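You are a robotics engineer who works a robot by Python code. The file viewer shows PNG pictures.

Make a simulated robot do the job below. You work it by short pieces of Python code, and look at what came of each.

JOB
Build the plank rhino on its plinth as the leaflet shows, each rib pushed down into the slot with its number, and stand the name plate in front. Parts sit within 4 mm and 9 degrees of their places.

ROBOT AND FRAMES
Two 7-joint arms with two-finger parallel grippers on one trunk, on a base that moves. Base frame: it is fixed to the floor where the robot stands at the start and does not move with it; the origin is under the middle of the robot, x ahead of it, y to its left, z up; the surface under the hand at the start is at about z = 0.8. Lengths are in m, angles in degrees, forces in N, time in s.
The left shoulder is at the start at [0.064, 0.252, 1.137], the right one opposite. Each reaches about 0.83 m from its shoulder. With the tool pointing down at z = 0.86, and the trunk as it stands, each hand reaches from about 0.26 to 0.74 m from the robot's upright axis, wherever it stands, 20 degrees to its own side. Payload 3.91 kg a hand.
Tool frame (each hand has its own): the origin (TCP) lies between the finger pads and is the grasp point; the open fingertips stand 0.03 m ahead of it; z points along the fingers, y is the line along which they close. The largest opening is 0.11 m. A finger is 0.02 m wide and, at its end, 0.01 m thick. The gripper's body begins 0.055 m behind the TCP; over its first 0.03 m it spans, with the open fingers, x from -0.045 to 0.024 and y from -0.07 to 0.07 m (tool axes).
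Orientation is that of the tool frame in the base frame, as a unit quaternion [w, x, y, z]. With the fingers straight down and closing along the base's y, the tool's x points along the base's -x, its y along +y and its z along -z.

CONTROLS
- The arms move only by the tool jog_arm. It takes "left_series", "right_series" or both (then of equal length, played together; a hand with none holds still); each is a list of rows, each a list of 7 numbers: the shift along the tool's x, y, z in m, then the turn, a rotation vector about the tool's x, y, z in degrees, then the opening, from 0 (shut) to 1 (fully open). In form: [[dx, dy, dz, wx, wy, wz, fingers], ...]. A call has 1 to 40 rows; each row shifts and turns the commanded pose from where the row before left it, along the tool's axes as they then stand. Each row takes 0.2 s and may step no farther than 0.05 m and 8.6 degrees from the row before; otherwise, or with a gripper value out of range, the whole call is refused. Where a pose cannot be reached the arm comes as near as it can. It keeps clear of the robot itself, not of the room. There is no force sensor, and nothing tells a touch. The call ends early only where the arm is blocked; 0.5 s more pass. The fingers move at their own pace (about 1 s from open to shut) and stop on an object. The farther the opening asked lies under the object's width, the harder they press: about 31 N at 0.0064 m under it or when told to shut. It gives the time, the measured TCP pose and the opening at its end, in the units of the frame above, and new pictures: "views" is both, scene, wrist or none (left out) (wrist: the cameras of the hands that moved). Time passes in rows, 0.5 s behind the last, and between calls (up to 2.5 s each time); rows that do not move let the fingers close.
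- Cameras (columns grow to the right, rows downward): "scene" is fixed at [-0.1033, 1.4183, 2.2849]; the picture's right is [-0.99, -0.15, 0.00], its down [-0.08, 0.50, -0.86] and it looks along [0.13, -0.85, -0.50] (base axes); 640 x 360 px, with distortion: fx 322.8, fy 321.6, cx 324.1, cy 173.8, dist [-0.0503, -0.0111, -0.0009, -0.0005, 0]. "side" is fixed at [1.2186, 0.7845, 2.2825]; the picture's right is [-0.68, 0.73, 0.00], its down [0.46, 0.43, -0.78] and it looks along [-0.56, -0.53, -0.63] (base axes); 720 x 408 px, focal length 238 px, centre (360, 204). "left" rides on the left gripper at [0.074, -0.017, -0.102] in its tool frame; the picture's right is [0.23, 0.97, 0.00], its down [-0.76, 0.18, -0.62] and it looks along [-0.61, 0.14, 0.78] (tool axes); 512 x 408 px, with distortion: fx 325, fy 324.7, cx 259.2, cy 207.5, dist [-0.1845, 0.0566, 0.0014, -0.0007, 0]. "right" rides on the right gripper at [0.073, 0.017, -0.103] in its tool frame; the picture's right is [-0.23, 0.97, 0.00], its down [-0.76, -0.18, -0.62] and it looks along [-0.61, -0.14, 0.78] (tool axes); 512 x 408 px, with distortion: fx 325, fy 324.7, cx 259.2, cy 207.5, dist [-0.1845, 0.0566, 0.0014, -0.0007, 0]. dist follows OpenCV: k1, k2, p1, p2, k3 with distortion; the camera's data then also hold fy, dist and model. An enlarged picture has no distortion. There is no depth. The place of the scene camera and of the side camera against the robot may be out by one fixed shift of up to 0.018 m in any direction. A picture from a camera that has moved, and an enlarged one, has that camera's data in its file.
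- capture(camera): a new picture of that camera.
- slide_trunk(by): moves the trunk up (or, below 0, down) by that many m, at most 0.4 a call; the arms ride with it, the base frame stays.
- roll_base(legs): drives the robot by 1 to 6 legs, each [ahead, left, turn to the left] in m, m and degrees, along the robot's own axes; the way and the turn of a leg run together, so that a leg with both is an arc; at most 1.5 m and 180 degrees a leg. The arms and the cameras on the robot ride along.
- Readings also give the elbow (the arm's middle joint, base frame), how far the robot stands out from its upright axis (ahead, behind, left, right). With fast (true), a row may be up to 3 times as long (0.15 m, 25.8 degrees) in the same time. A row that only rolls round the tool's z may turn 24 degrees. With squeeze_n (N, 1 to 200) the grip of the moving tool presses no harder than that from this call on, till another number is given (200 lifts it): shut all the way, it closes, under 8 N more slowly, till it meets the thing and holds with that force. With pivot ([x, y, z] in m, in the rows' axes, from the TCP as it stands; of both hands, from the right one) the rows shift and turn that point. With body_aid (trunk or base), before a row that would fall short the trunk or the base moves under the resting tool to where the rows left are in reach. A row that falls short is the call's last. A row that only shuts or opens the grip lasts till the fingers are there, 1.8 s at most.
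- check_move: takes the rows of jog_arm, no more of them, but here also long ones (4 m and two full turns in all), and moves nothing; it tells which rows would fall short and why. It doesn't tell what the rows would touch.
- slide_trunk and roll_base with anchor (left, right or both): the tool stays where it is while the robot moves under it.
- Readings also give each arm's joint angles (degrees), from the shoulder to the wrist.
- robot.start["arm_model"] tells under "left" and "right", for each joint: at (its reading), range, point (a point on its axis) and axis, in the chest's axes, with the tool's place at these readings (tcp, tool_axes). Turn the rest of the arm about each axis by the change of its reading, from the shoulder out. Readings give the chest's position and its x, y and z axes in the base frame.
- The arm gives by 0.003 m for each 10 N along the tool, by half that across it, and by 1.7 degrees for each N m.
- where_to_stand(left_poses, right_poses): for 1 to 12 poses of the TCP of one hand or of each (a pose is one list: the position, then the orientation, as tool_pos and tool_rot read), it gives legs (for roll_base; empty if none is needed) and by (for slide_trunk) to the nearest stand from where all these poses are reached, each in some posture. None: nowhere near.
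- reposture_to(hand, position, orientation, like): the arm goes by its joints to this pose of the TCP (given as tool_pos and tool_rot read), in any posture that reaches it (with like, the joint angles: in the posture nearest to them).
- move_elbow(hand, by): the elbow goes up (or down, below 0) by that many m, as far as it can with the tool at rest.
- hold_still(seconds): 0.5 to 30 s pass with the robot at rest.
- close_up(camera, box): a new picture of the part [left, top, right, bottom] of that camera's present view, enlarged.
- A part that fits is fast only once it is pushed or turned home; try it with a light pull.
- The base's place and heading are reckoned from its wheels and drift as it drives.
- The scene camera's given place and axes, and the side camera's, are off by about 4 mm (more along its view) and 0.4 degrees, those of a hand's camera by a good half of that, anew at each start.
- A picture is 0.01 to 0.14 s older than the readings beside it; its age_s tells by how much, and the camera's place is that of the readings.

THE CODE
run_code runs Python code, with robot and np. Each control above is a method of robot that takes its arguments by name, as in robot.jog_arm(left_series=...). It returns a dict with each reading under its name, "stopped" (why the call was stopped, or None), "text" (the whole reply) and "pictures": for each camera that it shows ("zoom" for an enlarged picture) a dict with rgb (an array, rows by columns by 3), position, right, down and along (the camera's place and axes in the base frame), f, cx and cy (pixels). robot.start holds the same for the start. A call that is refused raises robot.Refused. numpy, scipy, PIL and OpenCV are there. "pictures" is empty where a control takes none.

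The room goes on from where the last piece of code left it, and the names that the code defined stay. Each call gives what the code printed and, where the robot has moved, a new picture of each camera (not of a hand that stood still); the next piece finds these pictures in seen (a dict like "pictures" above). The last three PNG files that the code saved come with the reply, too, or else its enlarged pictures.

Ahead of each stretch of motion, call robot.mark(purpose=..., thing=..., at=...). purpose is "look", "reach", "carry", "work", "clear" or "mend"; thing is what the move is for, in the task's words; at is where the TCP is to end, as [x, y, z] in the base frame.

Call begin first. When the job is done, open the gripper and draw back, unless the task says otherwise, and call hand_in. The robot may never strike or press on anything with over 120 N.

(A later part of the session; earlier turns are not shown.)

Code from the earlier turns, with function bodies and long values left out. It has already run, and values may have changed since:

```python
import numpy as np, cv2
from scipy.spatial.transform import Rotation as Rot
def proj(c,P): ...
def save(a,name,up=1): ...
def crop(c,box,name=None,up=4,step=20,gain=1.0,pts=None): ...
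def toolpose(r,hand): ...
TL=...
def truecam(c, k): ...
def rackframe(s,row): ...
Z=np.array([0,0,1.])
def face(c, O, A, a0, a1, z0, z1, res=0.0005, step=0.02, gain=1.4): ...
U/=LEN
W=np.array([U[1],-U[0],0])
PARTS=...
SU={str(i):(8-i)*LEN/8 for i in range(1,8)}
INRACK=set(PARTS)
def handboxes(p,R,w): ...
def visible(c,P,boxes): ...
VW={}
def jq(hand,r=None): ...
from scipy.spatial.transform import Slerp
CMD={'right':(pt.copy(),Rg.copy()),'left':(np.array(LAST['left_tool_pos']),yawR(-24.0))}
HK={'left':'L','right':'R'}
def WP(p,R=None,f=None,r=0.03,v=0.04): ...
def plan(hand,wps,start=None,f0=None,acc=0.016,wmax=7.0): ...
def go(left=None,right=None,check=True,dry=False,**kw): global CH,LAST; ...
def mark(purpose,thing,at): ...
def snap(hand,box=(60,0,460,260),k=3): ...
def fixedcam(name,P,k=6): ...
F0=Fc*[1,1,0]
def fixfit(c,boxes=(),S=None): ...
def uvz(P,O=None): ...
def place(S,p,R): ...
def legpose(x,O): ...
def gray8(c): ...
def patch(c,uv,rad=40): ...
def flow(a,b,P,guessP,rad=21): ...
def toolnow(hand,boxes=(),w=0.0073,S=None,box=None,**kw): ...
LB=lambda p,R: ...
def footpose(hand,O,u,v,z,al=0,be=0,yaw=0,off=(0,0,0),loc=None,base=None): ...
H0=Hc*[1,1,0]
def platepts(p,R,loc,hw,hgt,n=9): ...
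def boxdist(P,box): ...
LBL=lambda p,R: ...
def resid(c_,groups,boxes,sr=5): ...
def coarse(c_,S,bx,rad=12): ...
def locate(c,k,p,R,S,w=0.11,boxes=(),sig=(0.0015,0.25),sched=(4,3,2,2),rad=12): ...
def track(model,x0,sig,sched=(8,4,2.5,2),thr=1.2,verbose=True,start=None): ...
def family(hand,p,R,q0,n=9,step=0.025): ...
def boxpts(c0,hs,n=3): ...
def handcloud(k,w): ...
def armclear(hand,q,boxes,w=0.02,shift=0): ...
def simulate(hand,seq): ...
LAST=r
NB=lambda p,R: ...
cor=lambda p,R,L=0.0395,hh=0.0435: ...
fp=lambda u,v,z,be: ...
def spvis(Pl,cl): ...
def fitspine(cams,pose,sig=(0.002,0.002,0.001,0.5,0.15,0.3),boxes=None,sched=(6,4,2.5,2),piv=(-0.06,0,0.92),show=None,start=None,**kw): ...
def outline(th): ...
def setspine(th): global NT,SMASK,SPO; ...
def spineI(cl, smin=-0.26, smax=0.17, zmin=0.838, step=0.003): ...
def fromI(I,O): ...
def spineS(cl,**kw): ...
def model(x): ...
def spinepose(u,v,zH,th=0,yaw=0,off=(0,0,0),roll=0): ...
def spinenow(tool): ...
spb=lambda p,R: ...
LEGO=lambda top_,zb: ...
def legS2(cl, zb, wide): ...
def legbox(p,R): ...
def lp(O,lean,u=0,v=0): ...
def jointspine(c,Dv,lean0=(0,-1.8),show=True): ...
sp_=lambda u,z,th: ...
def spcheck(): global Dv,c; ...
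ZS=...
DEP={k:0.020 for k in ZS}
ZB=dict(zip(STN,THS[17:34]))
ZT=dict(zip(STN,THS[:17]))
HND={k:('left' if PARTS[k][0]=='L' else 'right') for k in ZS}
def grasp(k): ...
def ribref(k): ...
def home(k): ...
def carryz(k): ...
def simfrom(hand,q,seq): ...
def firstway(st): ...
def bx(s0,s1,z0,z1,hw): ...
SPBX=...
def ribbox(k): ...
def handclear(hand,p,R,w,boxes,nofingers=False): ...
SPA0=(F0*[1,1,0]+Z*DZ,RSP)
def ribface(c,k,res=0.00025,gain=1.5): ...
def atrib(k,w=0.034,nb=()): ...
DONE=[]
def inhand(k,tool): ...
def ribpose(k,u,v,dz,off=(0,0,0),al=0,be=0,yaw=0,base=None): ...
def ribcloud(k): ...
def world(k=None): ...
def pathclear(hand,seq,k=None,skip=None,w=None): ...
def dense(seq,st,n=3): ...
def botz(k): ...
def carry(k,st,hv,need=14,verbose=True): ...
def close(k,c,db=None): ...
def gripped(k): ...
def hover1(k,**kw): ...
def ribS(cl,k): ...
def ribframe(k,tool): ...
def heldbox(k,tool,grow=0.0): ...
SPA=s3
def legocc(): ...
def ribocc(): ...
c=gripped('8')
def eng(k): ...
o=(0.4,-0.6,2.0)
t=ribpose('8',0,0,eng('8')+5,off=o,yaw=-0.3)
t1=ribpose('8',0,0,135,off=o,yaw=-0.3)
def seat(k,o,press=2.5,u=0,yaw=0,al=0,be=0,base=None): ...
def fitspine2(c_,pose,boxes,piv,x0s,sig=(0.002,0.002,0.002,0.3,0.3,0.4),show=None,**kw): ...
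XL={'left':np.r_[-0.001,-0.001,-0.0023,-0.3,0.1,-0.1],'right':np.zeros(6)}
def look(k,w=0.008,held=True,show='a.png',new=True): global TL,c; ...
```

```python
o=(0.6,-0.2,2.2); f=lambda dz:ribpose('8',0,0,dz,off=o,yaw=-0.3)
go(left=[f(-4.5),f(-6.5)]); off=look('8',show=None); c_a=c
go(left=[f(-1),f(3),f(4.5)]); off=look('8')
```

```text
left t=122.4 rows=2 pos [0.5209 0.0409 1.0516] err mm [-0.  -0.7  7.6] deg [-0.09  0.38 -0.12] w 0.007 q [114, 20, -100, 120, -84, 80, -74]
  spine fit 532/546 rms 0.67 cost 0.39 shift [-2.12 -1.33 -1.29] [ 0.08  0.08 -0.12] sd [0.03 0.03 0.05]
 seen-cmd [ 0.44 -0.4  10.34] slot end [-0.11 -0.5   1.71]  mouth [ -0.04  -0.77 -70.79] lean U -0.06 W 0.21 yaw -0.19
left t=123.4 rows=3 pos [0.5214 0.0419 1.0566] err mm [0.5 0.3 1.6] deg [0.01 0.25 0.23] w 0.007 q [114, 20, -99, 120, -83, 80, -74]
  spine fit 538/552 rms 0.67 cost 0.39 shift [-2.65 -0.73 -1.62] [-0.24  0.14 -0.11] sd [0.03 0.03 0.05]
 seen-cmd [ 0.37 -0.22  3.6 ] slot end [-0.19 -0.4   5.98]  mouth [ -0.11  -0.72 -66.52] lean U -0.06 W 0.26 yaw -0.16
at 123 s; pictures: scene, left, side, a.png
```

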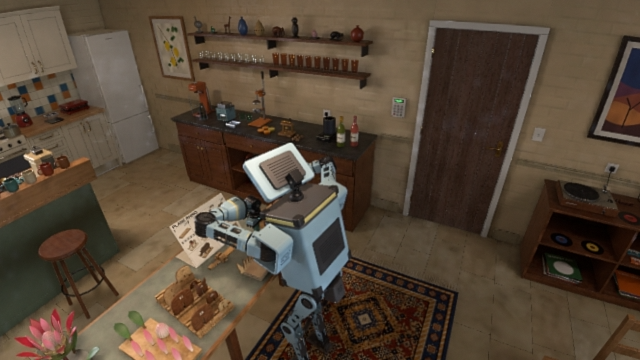

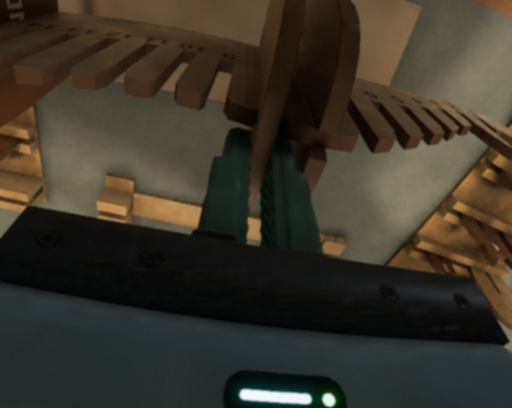

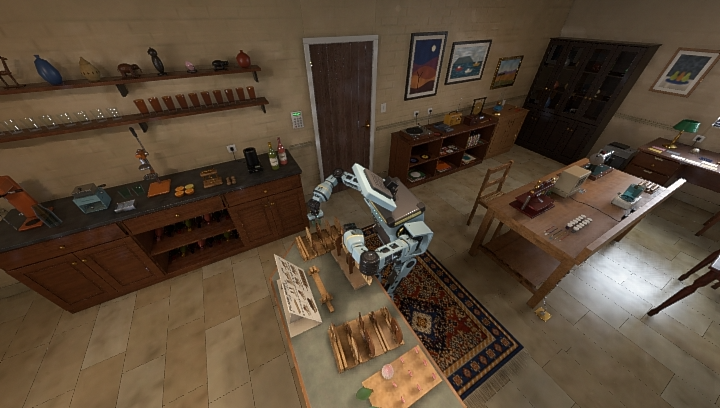

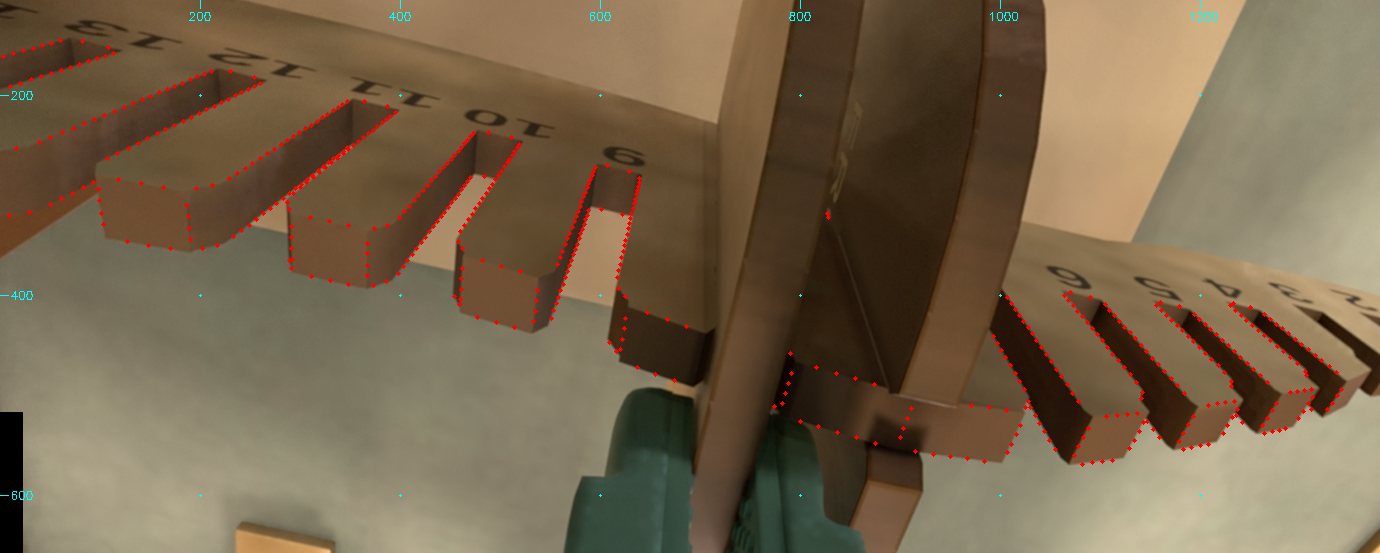

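```python
go(left=[f(2),f(0),f(-1.5)])
def release(k,w=0.0125,zup=None):
    hand=HND[k]; p,R=CMD[hand]; z=zup or max(p[2]+0.04,1.092)
    seq=[(p,R,w/0.11)]+plan(hand,[WP(p+Z*0.026,R,w,v=0.012,r=0.001),WP(p*[1,1,0]+Z*z,R,w)],f0=w/0.11)
    mark('clear','rib '+k,seq[-1][0]); go(**{hand:seq}); DONE.append(k)
release('8')
DONE.remove('8'); off=look('8',w=0.0125,held=False); DONE.append('8')
def topface(k,c_=None,gain=2.0):
    pass
def reach(k,w=0.032):
    hand=HND[k]; g,R=grasp(k); st=CMD[hand]; best=None
    g=g-OFFP[hand]
    for cz in(st[0][2],1.10,1.12):
        for zb,r_ in((g[2]+0.045,0.02),(g[2]+0.08,0.04),(g[2]+0.12,0.06),(g[2]+0.16,0.06)):
            for f_ in(0.35,0.55,0.75):
                m=(st[0]*(1-f_)+g*f_)*[1,1,0]+Z*cz; Rm=Slerp([0,1],Rot.from_matrix(np.array([st[1],R])))(min(1,f_+0.1)).as_matrix()
                wps=[WP(m,Rm,w,r=0.08),WP(g*[1,1,0]+Z*zb,R,r=r_),WP(g+Z*0.028,R,r=0.001)]
                s=plan(hand,wps); L=sum(np.linalg.norm(b[0]-a[0]) for a,b in zip([st]+s,s))
                if best and L>=best[0]: continue
                cl=pathclear(hand,dense(s,st,2),skip=['k'+k]); 
                if cl[0]<12: continue
                s=plan(hand,wps+[WP(g,R,v=0.018)]); Q,E,m_=simfrom(hand,jq(hand),s)
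                if E>5e-4 or m_[[0,1,3,4,5,6]].min()<2: continue
                best=(L,s,cl,m_,(cz,zb,f_))
    L,s,cl,m_,par=best; print(' reach',np.round(par,3),'rows',len(s),'clear',cl,'margin',m_.round().astype(int)); return s
OFFP={'left':rackframe('L',0)[2]*-0.0015,'right':rackframe('R',0)[2]*0.0012}
seq=reach('11')
```

```text
left t=124.2 rows=3 pos [0.5206 0.0425 1.0513] err mm [-0.3  0.9  2.3] deg [0.01 0.25 0.23] w 0.007 q [114, 20, -100, 120, -84, 80, -74]
left t=126.1 rows=6 pos [0.5203 0.0419 1.0939] err mm [-0.6  0.3  1.9] deg [0.01 0.25 0.23] w 0.0122 q [117, 21, -95, 119, -78, 83, -74]
  spine fit 612/625 rms 0.58 cost 0.33 shift [-2.35 -0.44 -3.16] [-0.18  0.17 -0.15] sd [0.03 0.03 0.06]
 seen-cmd [ 0.44 -0.72  3.78] reach [1.092 1.004 0.35 ] rows 18 clear (np.float64(16.0), 'F', 4) margin [51 45 35 16 75 28 91]
at 126 s; pictures: scene, left, side, a.png
```

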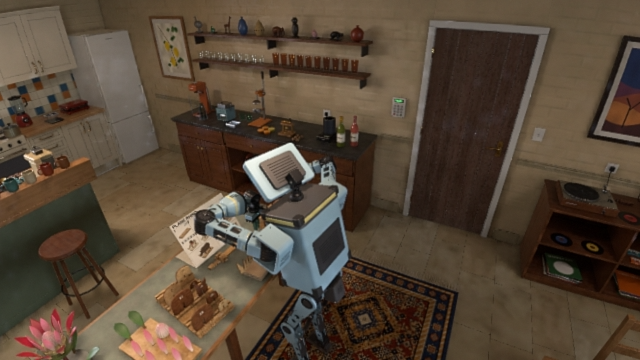

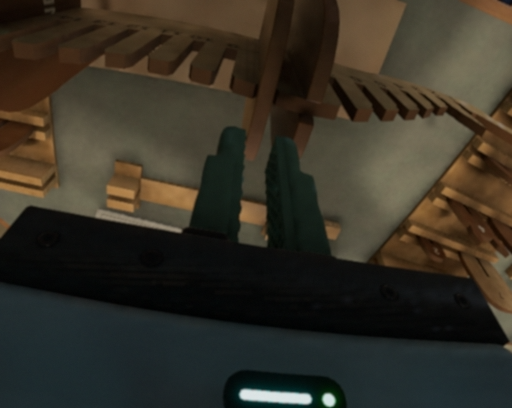

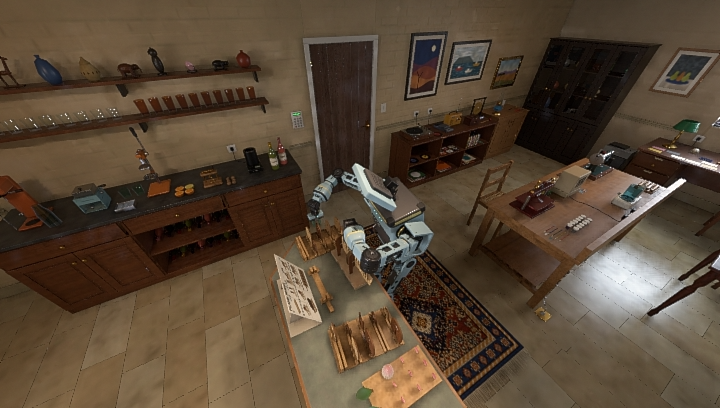

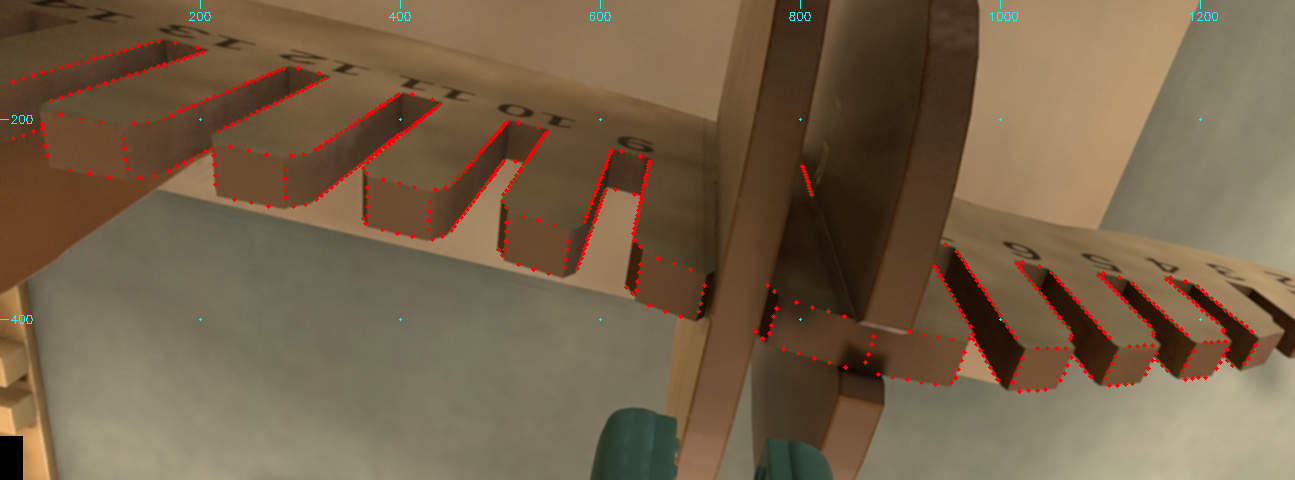

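```python
mark('reach','rib 11',seq[-1][0]); go(left=seq)
c=atrib('11',0.032,('7',))
Dv=fixfit(fixedcam('side',[H0+Z*0.82-U*0.08,F0+Z*1.1+U*0.22,F0+Z*0.82+U*0.22,H0+Z*1.1-U*0.08]),list(SPBX.values()))
def sideface(k,Dv,res=0.0003): return face(Dv,home(k)*[1,1,0]+U*0.0045,W,-0.07,0.07,0.93,1.06,res=res,step=0.01,gain=1.7)
save(np.hstack([sideface('8',Dv),face(Dv,F0*[1,1,0]+U*0.0042,W,-0.07,0.07,0.93,1.06,res=0.0003,step=0.01,gain=1.7)]),'c.png')
```

```text
left t=130.2 rows=18 pos [0.8102 0.4777 0.9576] err mm [-2.   0.9 -0.9] deg [0.1  0.06 0.06] w 0.0321 q [105, 78, -109, 88, -89, 74, -81]
  edges [67] of [70] rms 0.42
  coarse [-10.  -1.] shift mm [-2.24  0.28  0.49] turn deg [0.07 0.03 0.19] sd [0.31 0.37 0.19] [0.12 0.1  0.05]
11 tool a 188.8 b -0.94 z 0.9586 tool z axis in A,B deg [ 0.11 -0.3 ] yaw 0.1
seen-cmd (tool axes) [-0.38  2.44 -0.13]
  edges [85] of [86] rms 0.27
  picture shift [-0.159  0.293] [0.1812 0.183 ]
at 130 s; pictures: scene, left, side, a.png, b.png, c.png
```

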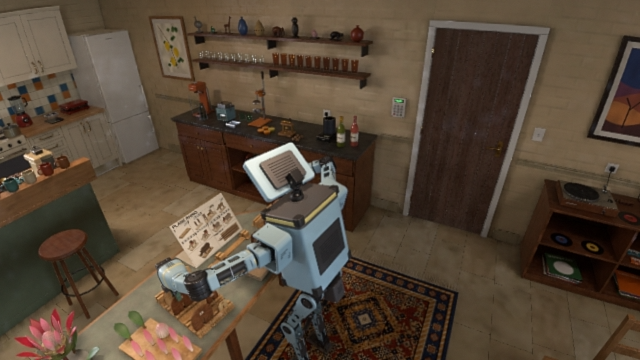

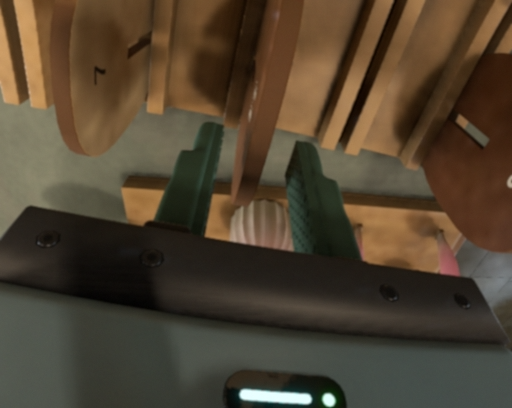

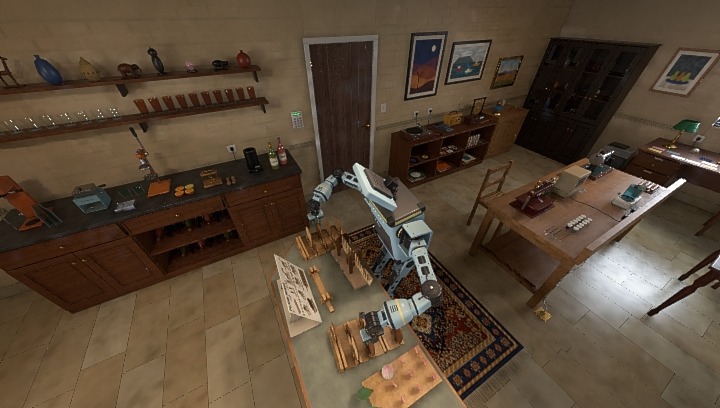

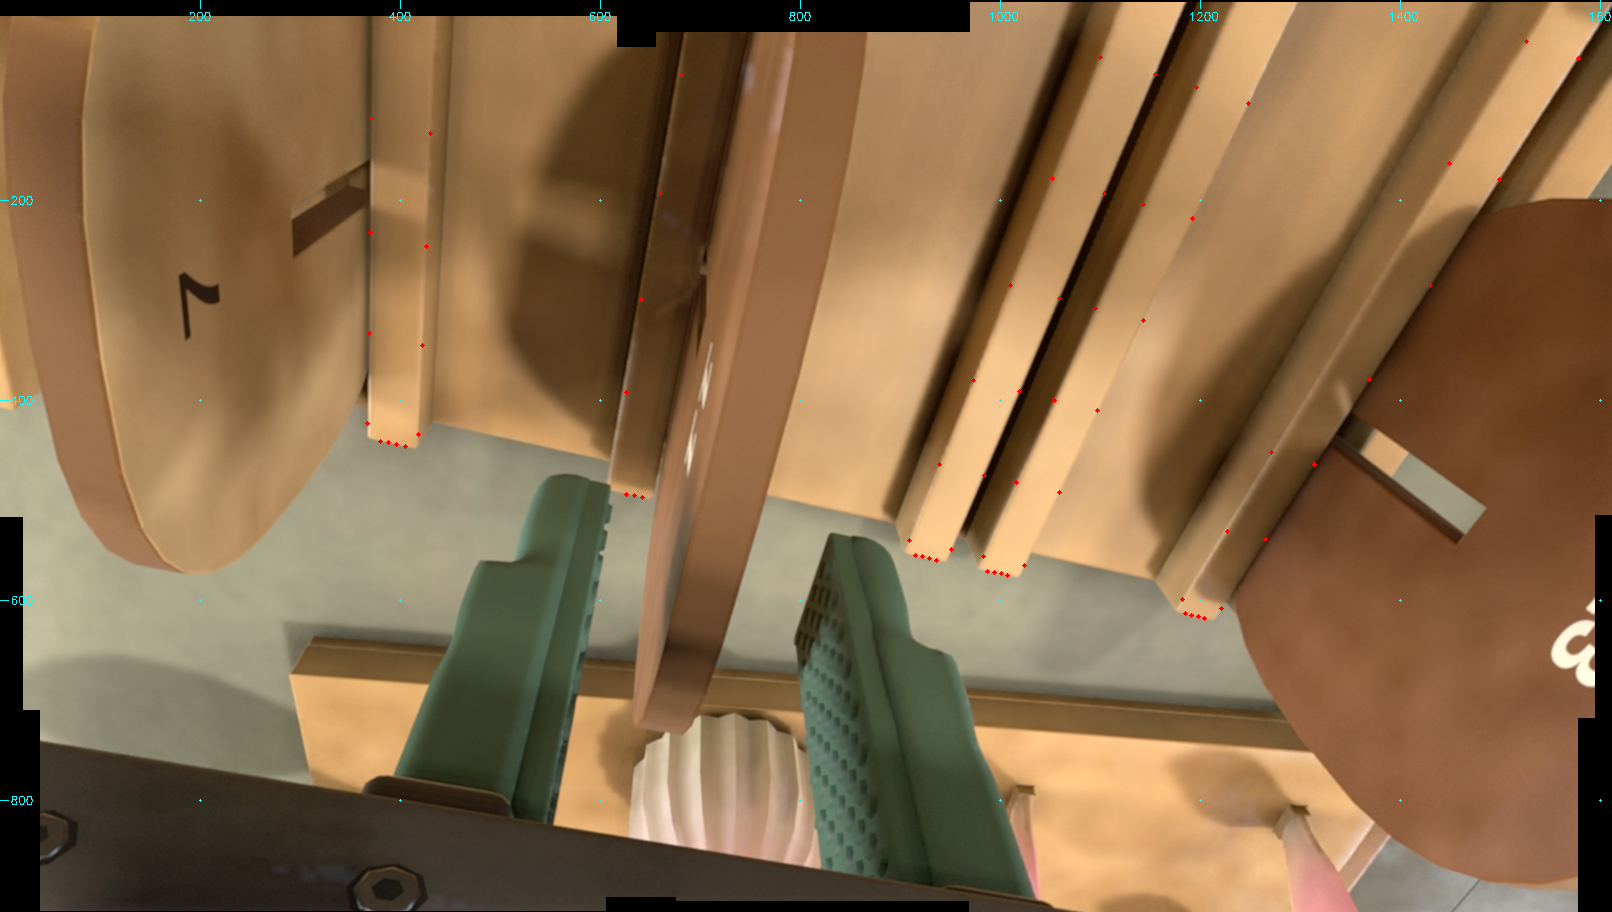

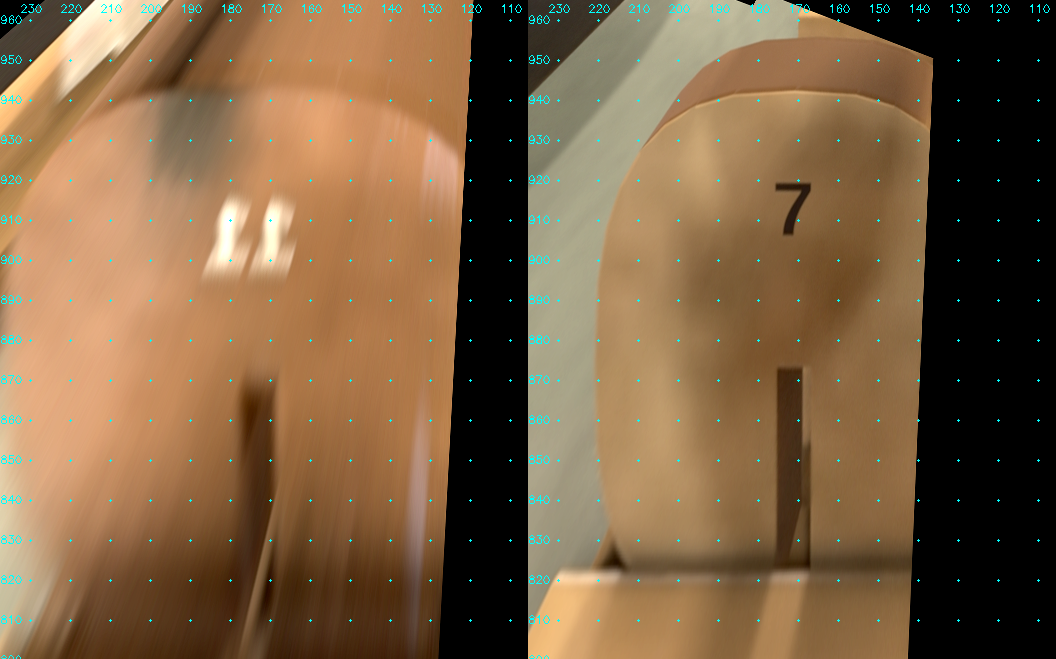

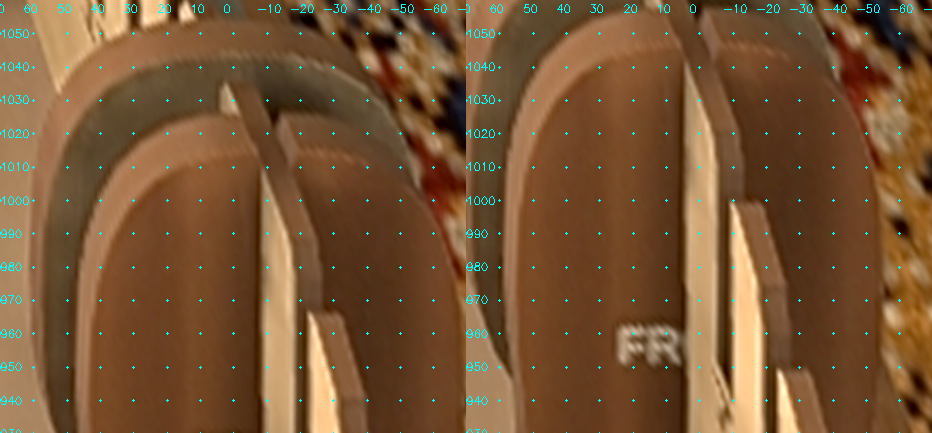

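```python
PARTS['7']=PARTS['7'][:3]+(0.942,); ZS['7']=873.3
def pick(k,db=None):
    hand=HND[k]; mark('reach','rib '+k,CMD[hand][0]); go(**{hand:close(k,VW['g'+k],db)}); w=LAST[hand+'_grip_width']
    assert 0.005<w<0.0105,w
    return gripped(k)
c=pick('9')
hv=hover1('9',off=(0,0,1)); seq=carry('9',CMD['right'],hv)
mark('carry','rib 9',ribpose('9',0,0,0)[0]); go(right=seq); INRACK.discard('9')
off=look('9')
```

```text
slot end in tool [18.38  0.   81.65] pitch -0.05
right t=130.9 rows=2 pos [ 0.4589 -0.4032  0.9612] err mm [ 0.  -1.1  1.2] deg [ 0.  0. -0.] w 0.0071 q [115, 62, -122, 99, 92, -69, 118]
  edges [36] of [36] rms 0.43
  coarse [-1.  5.] shift mm [ 0.76  0.83 -0.29] turn deg [0.06 0.01 0.1 ] sd [0.4  0.46 0.23] [0.15 0.15 0.08]
9 tool a 38.8 b 0.28 z 0.9617 tool z axis in A,B deg [0.18 0.03] yaw -0.07
 slot end in tool [18.11  0.   84.29] pitch -0.18
 carry: bottom at 1.062 lift 0.07 f 0.35 rows 20 clear (np.float64(19.4), 'k5', 9) joint margin [33 35 26 32 43 21 53]
right t=135.4 rows=20 pos [0.5136 0.0181 1.1962] err mm [-0.7 -2.1  0.8] deg [ 0.18 -0.2  -0.07] w 0.0071 q [132, 13, -93, 107, 118, -85, 84]
  spine fit 490/503 rms 0.34 cost 0.12 shift [-0.84 -0.55 -2.86] [-0.02  0.17 -0.02] sd [0.04 0.03 0.13]
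 seen-cmd [-0.65 -0.03  3.74] slot end [ -0.09   0.18 151.5 ]  mouth [ 0.37  0.35 80.  ] lean U -0.37 W -0.14 yaw -0.06
at 135 s; pictures: scene, right, side, a.png
```

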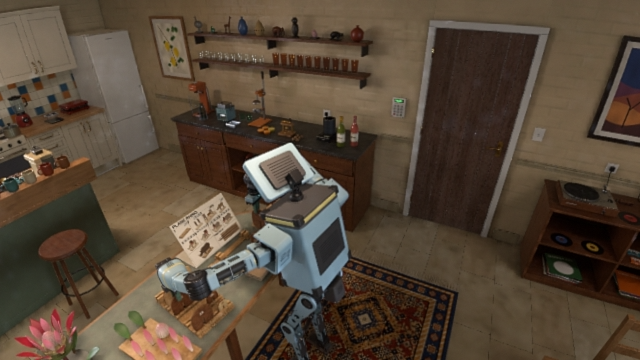

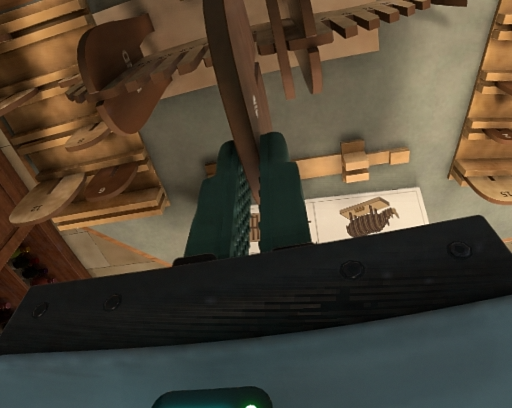

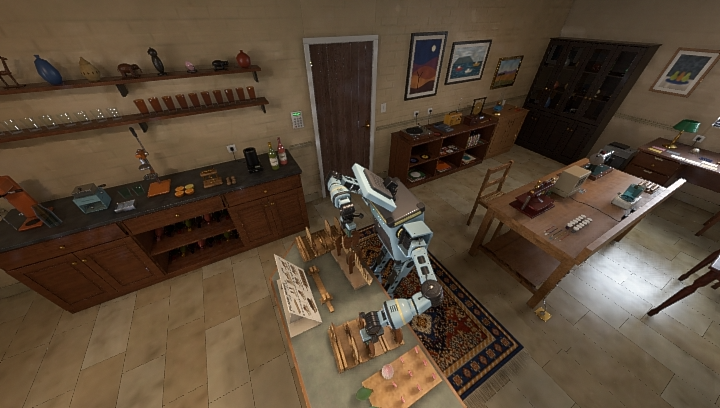

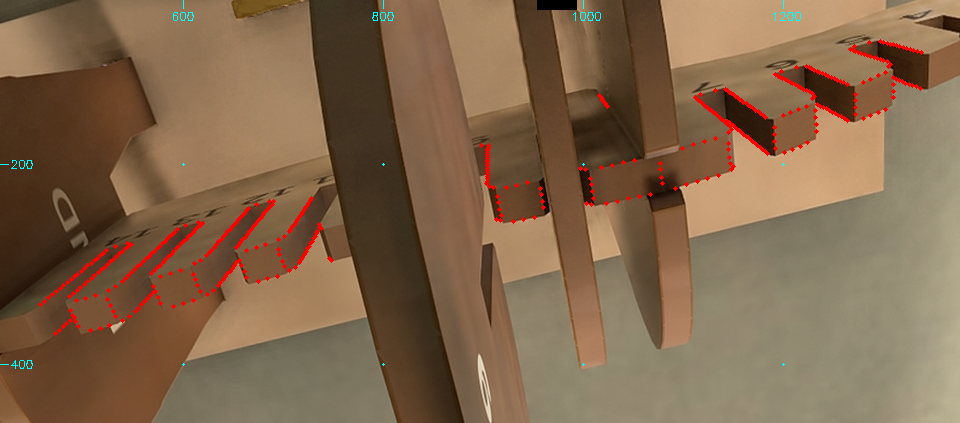

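```python
def sidecheck(k,show='b.png'):
    global Dv
    Dv=fixedcam('side',[H0+Z*0.82-U*0.08,F0+Z*1.2+U*0.22,F0+Z*0.82+U*0.22,H0+Z*1.2-U*0.08]); p,R=c['tool']
    Q=SPA[1]@SPA0[1].T; tw=(SPA[0]+Q@(TL[0]-SPA0[0]),Q@TL[1]); e_,Rr=ribframe(k,tw); S=ribS(Rr.T@(Dv['position']-e_),k); Ss=spineS(SPA[1].T@(Dv['position']-SPA[0]))
    hb=[(p+R@[0,0,-0.10],R,np.array([0.035,0.075,0.046])),(p+R@[0,0,-0.012],R,np.array([0.011,0.02,0.043]))]; occ=legocc()+ribocc()+[heldbox(k,tw,0.001)]
    def model(x):
        D2=dict(Dv,cx=Dv['cx']+x[0],cy=Dv['cy']+x[1]); e2=e_+W*x[2]+Z*x[3]
        return [(D2,place(S,e2,Rr),legocc()+ribocc()+hb),(D2,place(Ss,*SPA),occ+hb)]
    x,sd,D=track(model,np.zeros(4),[1,1,0.002,0.002],(4,3,2,1.5)); print(' side: rib off by v %.2f z %.2f'%(x[2]*1e3,x[3]*1e3),'sd',(sd[2:]*1e3).round(2),'shift',x[:2].round(2))
    Mo=model(x); u,v=proj(Dv,e_); crop(Dv,(u-90,v-80,u+90,v+100),show,up=4,step=200,gain=1.6,pts=np.vstack([proj(Mo[i][0],Mo[i][1][D[i][0],:3]) for i in(0,1)])); return x[2]*1e3
def enter(k,o,u=0,yaw=0,al=0,be=0,base=None,depth=10):
    hand=HND[k]; f=lambda dz,uu=u:ribpose(k,uu,0,dz,off=o,yaw=yaw,al=al,be=be,base=base); e=eng(k); e0=ZT[k]-ZB[k]+botz(k)*1e3; el=min(botz(k)*1e3,ZT[k]-ZB[k])
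    a=f(e0+4); a2=f(e0-8); b=f(e+3); d=f(max(el-depth,3),0)
    wps=[WP(a[0],a[1],v=0.005,r=0.0005),WP(a2[0],a2[1],v=0.008,r=0.001)]+([WP(b[0],b[1],v=0.02,r=0.001)] if e0-8>e+6 else [])+[WP(d[0],d[1],v=0.005)]
    go(**{hand:plan(hand,wps)}); ez=(toolpose(LAST,hand)[0]-CMD[hand][0])[2]*1e3; return ez
def push(k,o,press=1.0,yaw=0,al=0,be=0,base=None):
    hand=HND[k]; f=lambda dz:ribpose(k,0,0,dz,off=o,yaw=yaw,al=al,be=be,base=base); c_=f(5); d=f(-press)
    mark('work','rib '+k,f(0)[0]); wps=[WP(c_[0],c_[1],v=0.016,r=0.001)] if CMD[hand][0][2]>c_[0][2]+0.002 else []
    go(**{hand:plan(hand,wps+[WP(d[0],d[1],v=0.004)])})
dv=sidecheck('9')
if abs(dv)<1.2:
    o=(-0.3,0.1+dv/2,2.5); enter('9',o); off=look('9')
```

```text
edges [88, 505] of [97, 522] rms 0.27
 side: rib off by v -0.06 z -0.31 sd [0.18 0.84] shift [-0.1   0.22]
right t=137.9 rows=11 pos [0.5145 0.02   1.1025] err mm [ 0.2 -0.6  0.1] deg [ 0.07 -0.19 -0.07] w 0.0071 q [126, 12, -101, 112, 108, -76, 88]
  spine fit 520/528 rms 0.41 cost 0.15 shift [ 0.48 -0.91 -2.75] [-0.1   0.2   0.03] sd [0.03 0.02 0.06]
 seen-cmd [-0.31 -0.11  3.25] slot end [ 0.64  0.08 58.  ]  mouth [  1.17   0.3  -13.5 ] lean U -0.42 W -0.18 yaw -0.08
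at 138 s; pictures: scene, right, side, b.png, a.png
```

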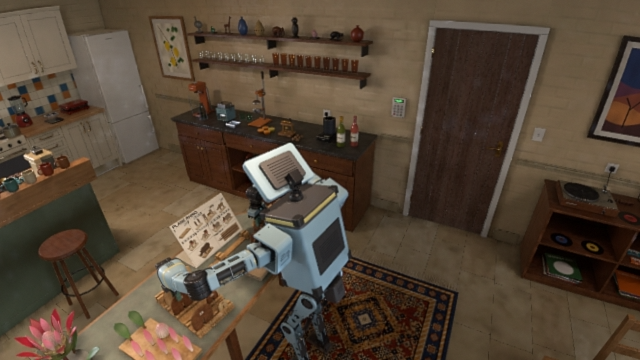

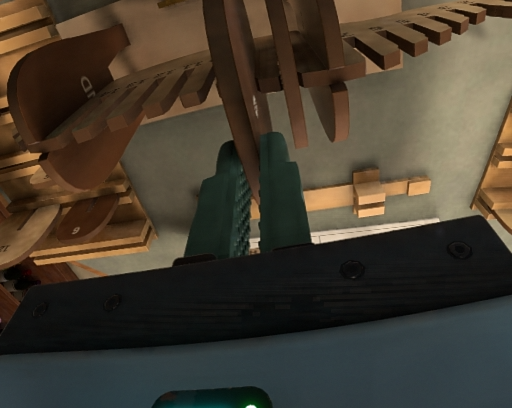

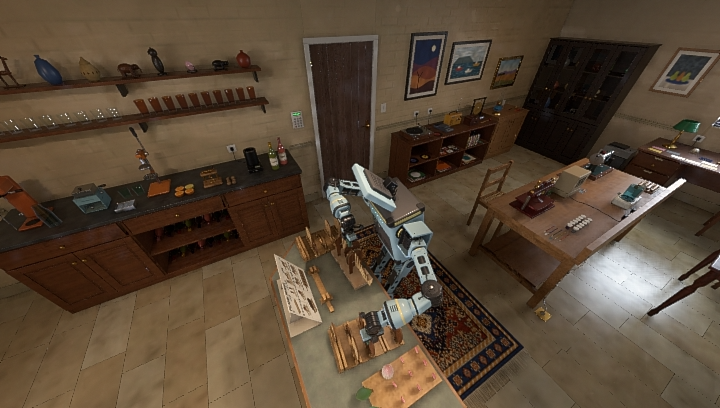

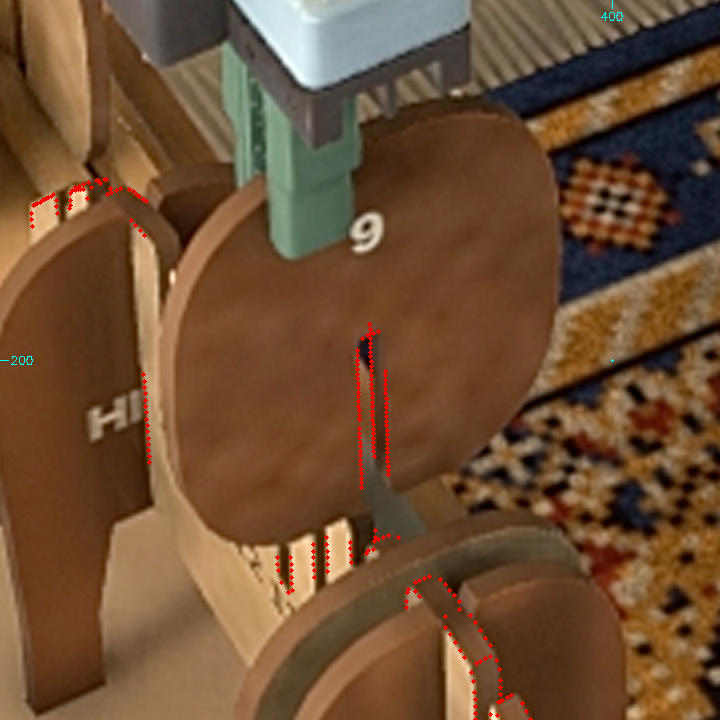

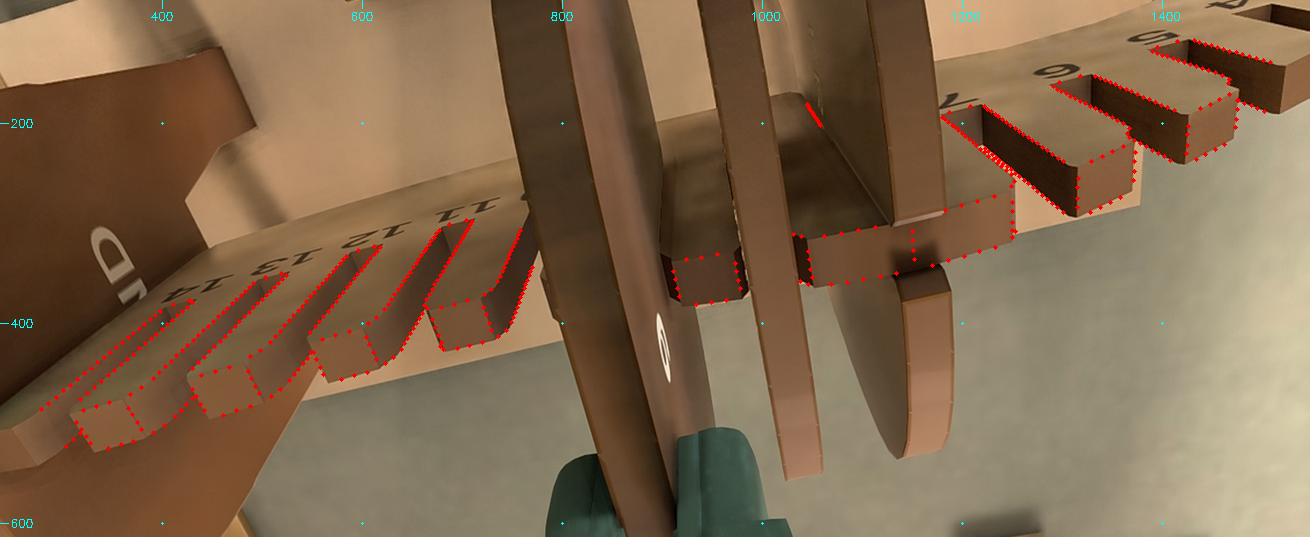

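```python
o=(0.0,-0.1,3.0); push('9',o,al=0.2); off=look('9')
def depth(k):
    e_,Rr=ribframe(k,TL); return uvz(e_,home(k))[2]
print(depth('9'))
```

```text
right t=139.2 rows=6 pos [0.5146 0.0206 1.0452] err mm [0.1 0.1 1.6] deg [ 0.37 -0.26 -0.07] w 0.0071 q [120, 10, -107, 113, 101, -71, 90]
  spine fit 492/507 rms 0.55 cost 0.20 shift [-0.14 -1.2  -1.72] [-0.01  0.16 -0.01] sd [0.02 0.02 0.04]
 seen-cmd [-0.64 -0.23  4.35] slot end [0.33 0.06 0.31]  mouth [  0.89   0.22 -71.18] lean U -0.45 W -0.13 yaw -0.07
0.3133400497660199
at 139 s; pictures: scene, right, side, a.png
```

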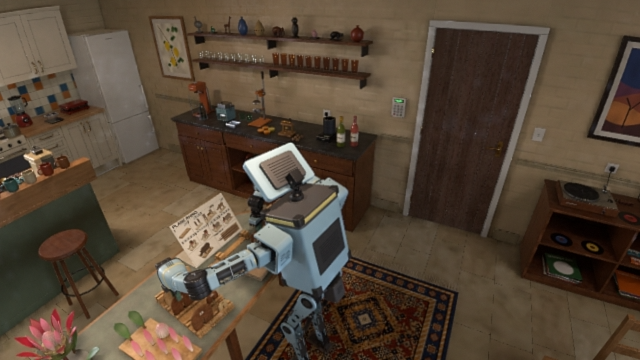

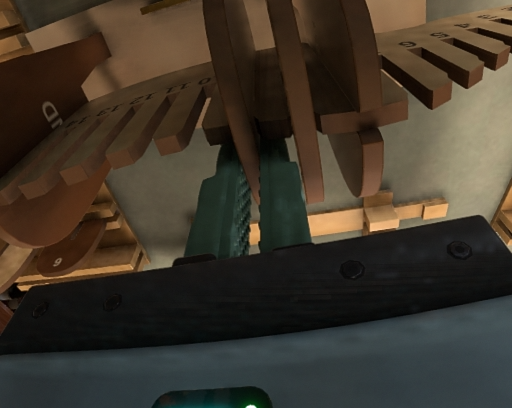

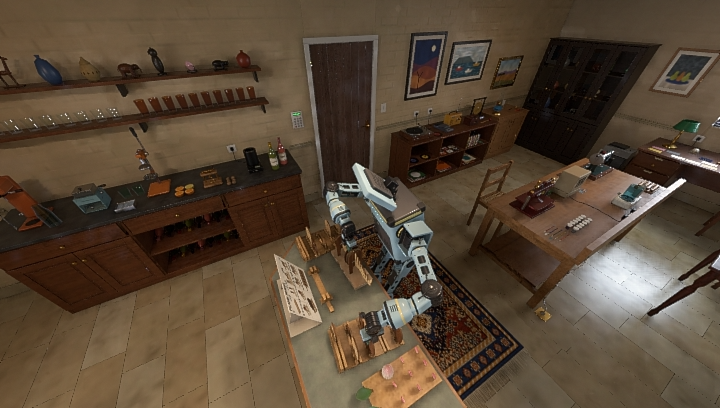

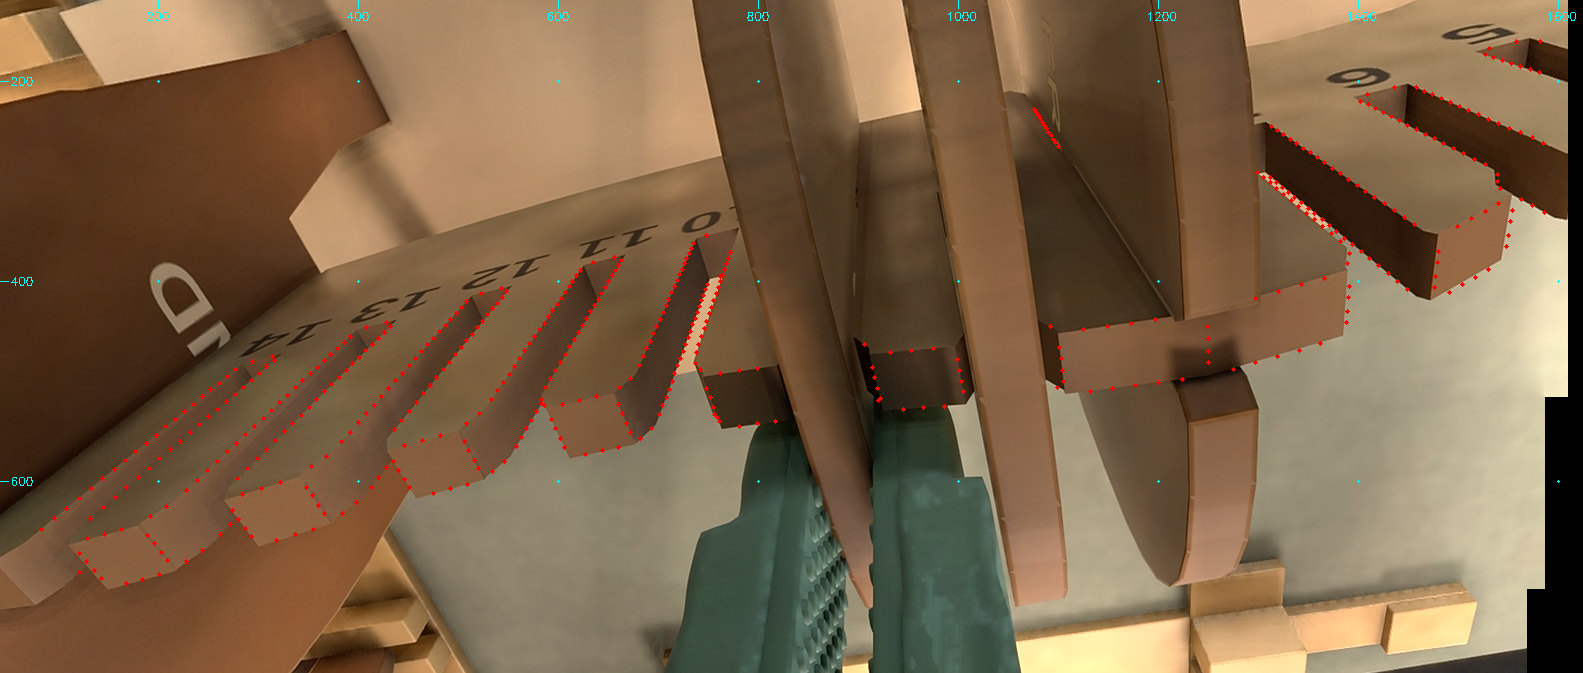

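```python
def release(k,w=0.012,zup=None,lift=0.0012,du=0.0):
    hand=HND[k]; p,R=CMD[hand]; z=zup or max(p[2]+0.04,1.092); p=p+Z*lift+U*du
    seq=[(p,R,w/0.11)]*2+plan(hand,[WP(p+Z*0.026,R,w,v=0.012,r=0.001),WP(p*[1,1,0]+Z*z,R,w)],start=(p,R),f0=w/0.11)
    mark('clear','rib '+k,seq[-1][0]); go(**{hand:seq}); DONE.append(k)
DEP['15']=0.014
release('9')
seq=reach('10'); mark('reach','rib 10',seq[-1][0]); go(right=seq)
c=atrib('10',0.032,('14',))
```

```text
right t=141.1 rows=7 pos [0.5139 0.0213 1.0922] err mm [-0.6  0.8  0.2] deg [ 0.02 -0.32 -0.07] w 0.0121 q [125, 11, -103, 112, 107, -75, 88]
 reach [1.1   1.003 0.35 ] rows 18 clear (np.float64(15.6), 'back', 14) margin [34 35 11  4 56 30 44]
right t=145.2 rows=18 pos [ 0.3028 -0.3503  0.9571] err mm [-0.   0.7 -0.9] deg [ 0.14 -0.19 -0.09] w 0.032 q [123, 92, -129, 131, 77, -76, 124]
  edges [19] of [19] rms 0.41
  coarse [1. 2.] shift mm [-0.06  0.95  1.34] turn deg [ 0.04 -0.11 -0.01] sd [0.54 0.68 0.68] [0.22 0.22 0.13]
10 tool a 41.7 b -1.69 z 0.9603 tool z axis in A,B deg [0.38 0.2 ] yaw 0.1
seen-cmd (tool axes) [ 1.53 -0.49 -2.31]
at 145 s; pictures: scene, right, side, a.png, b.png
```

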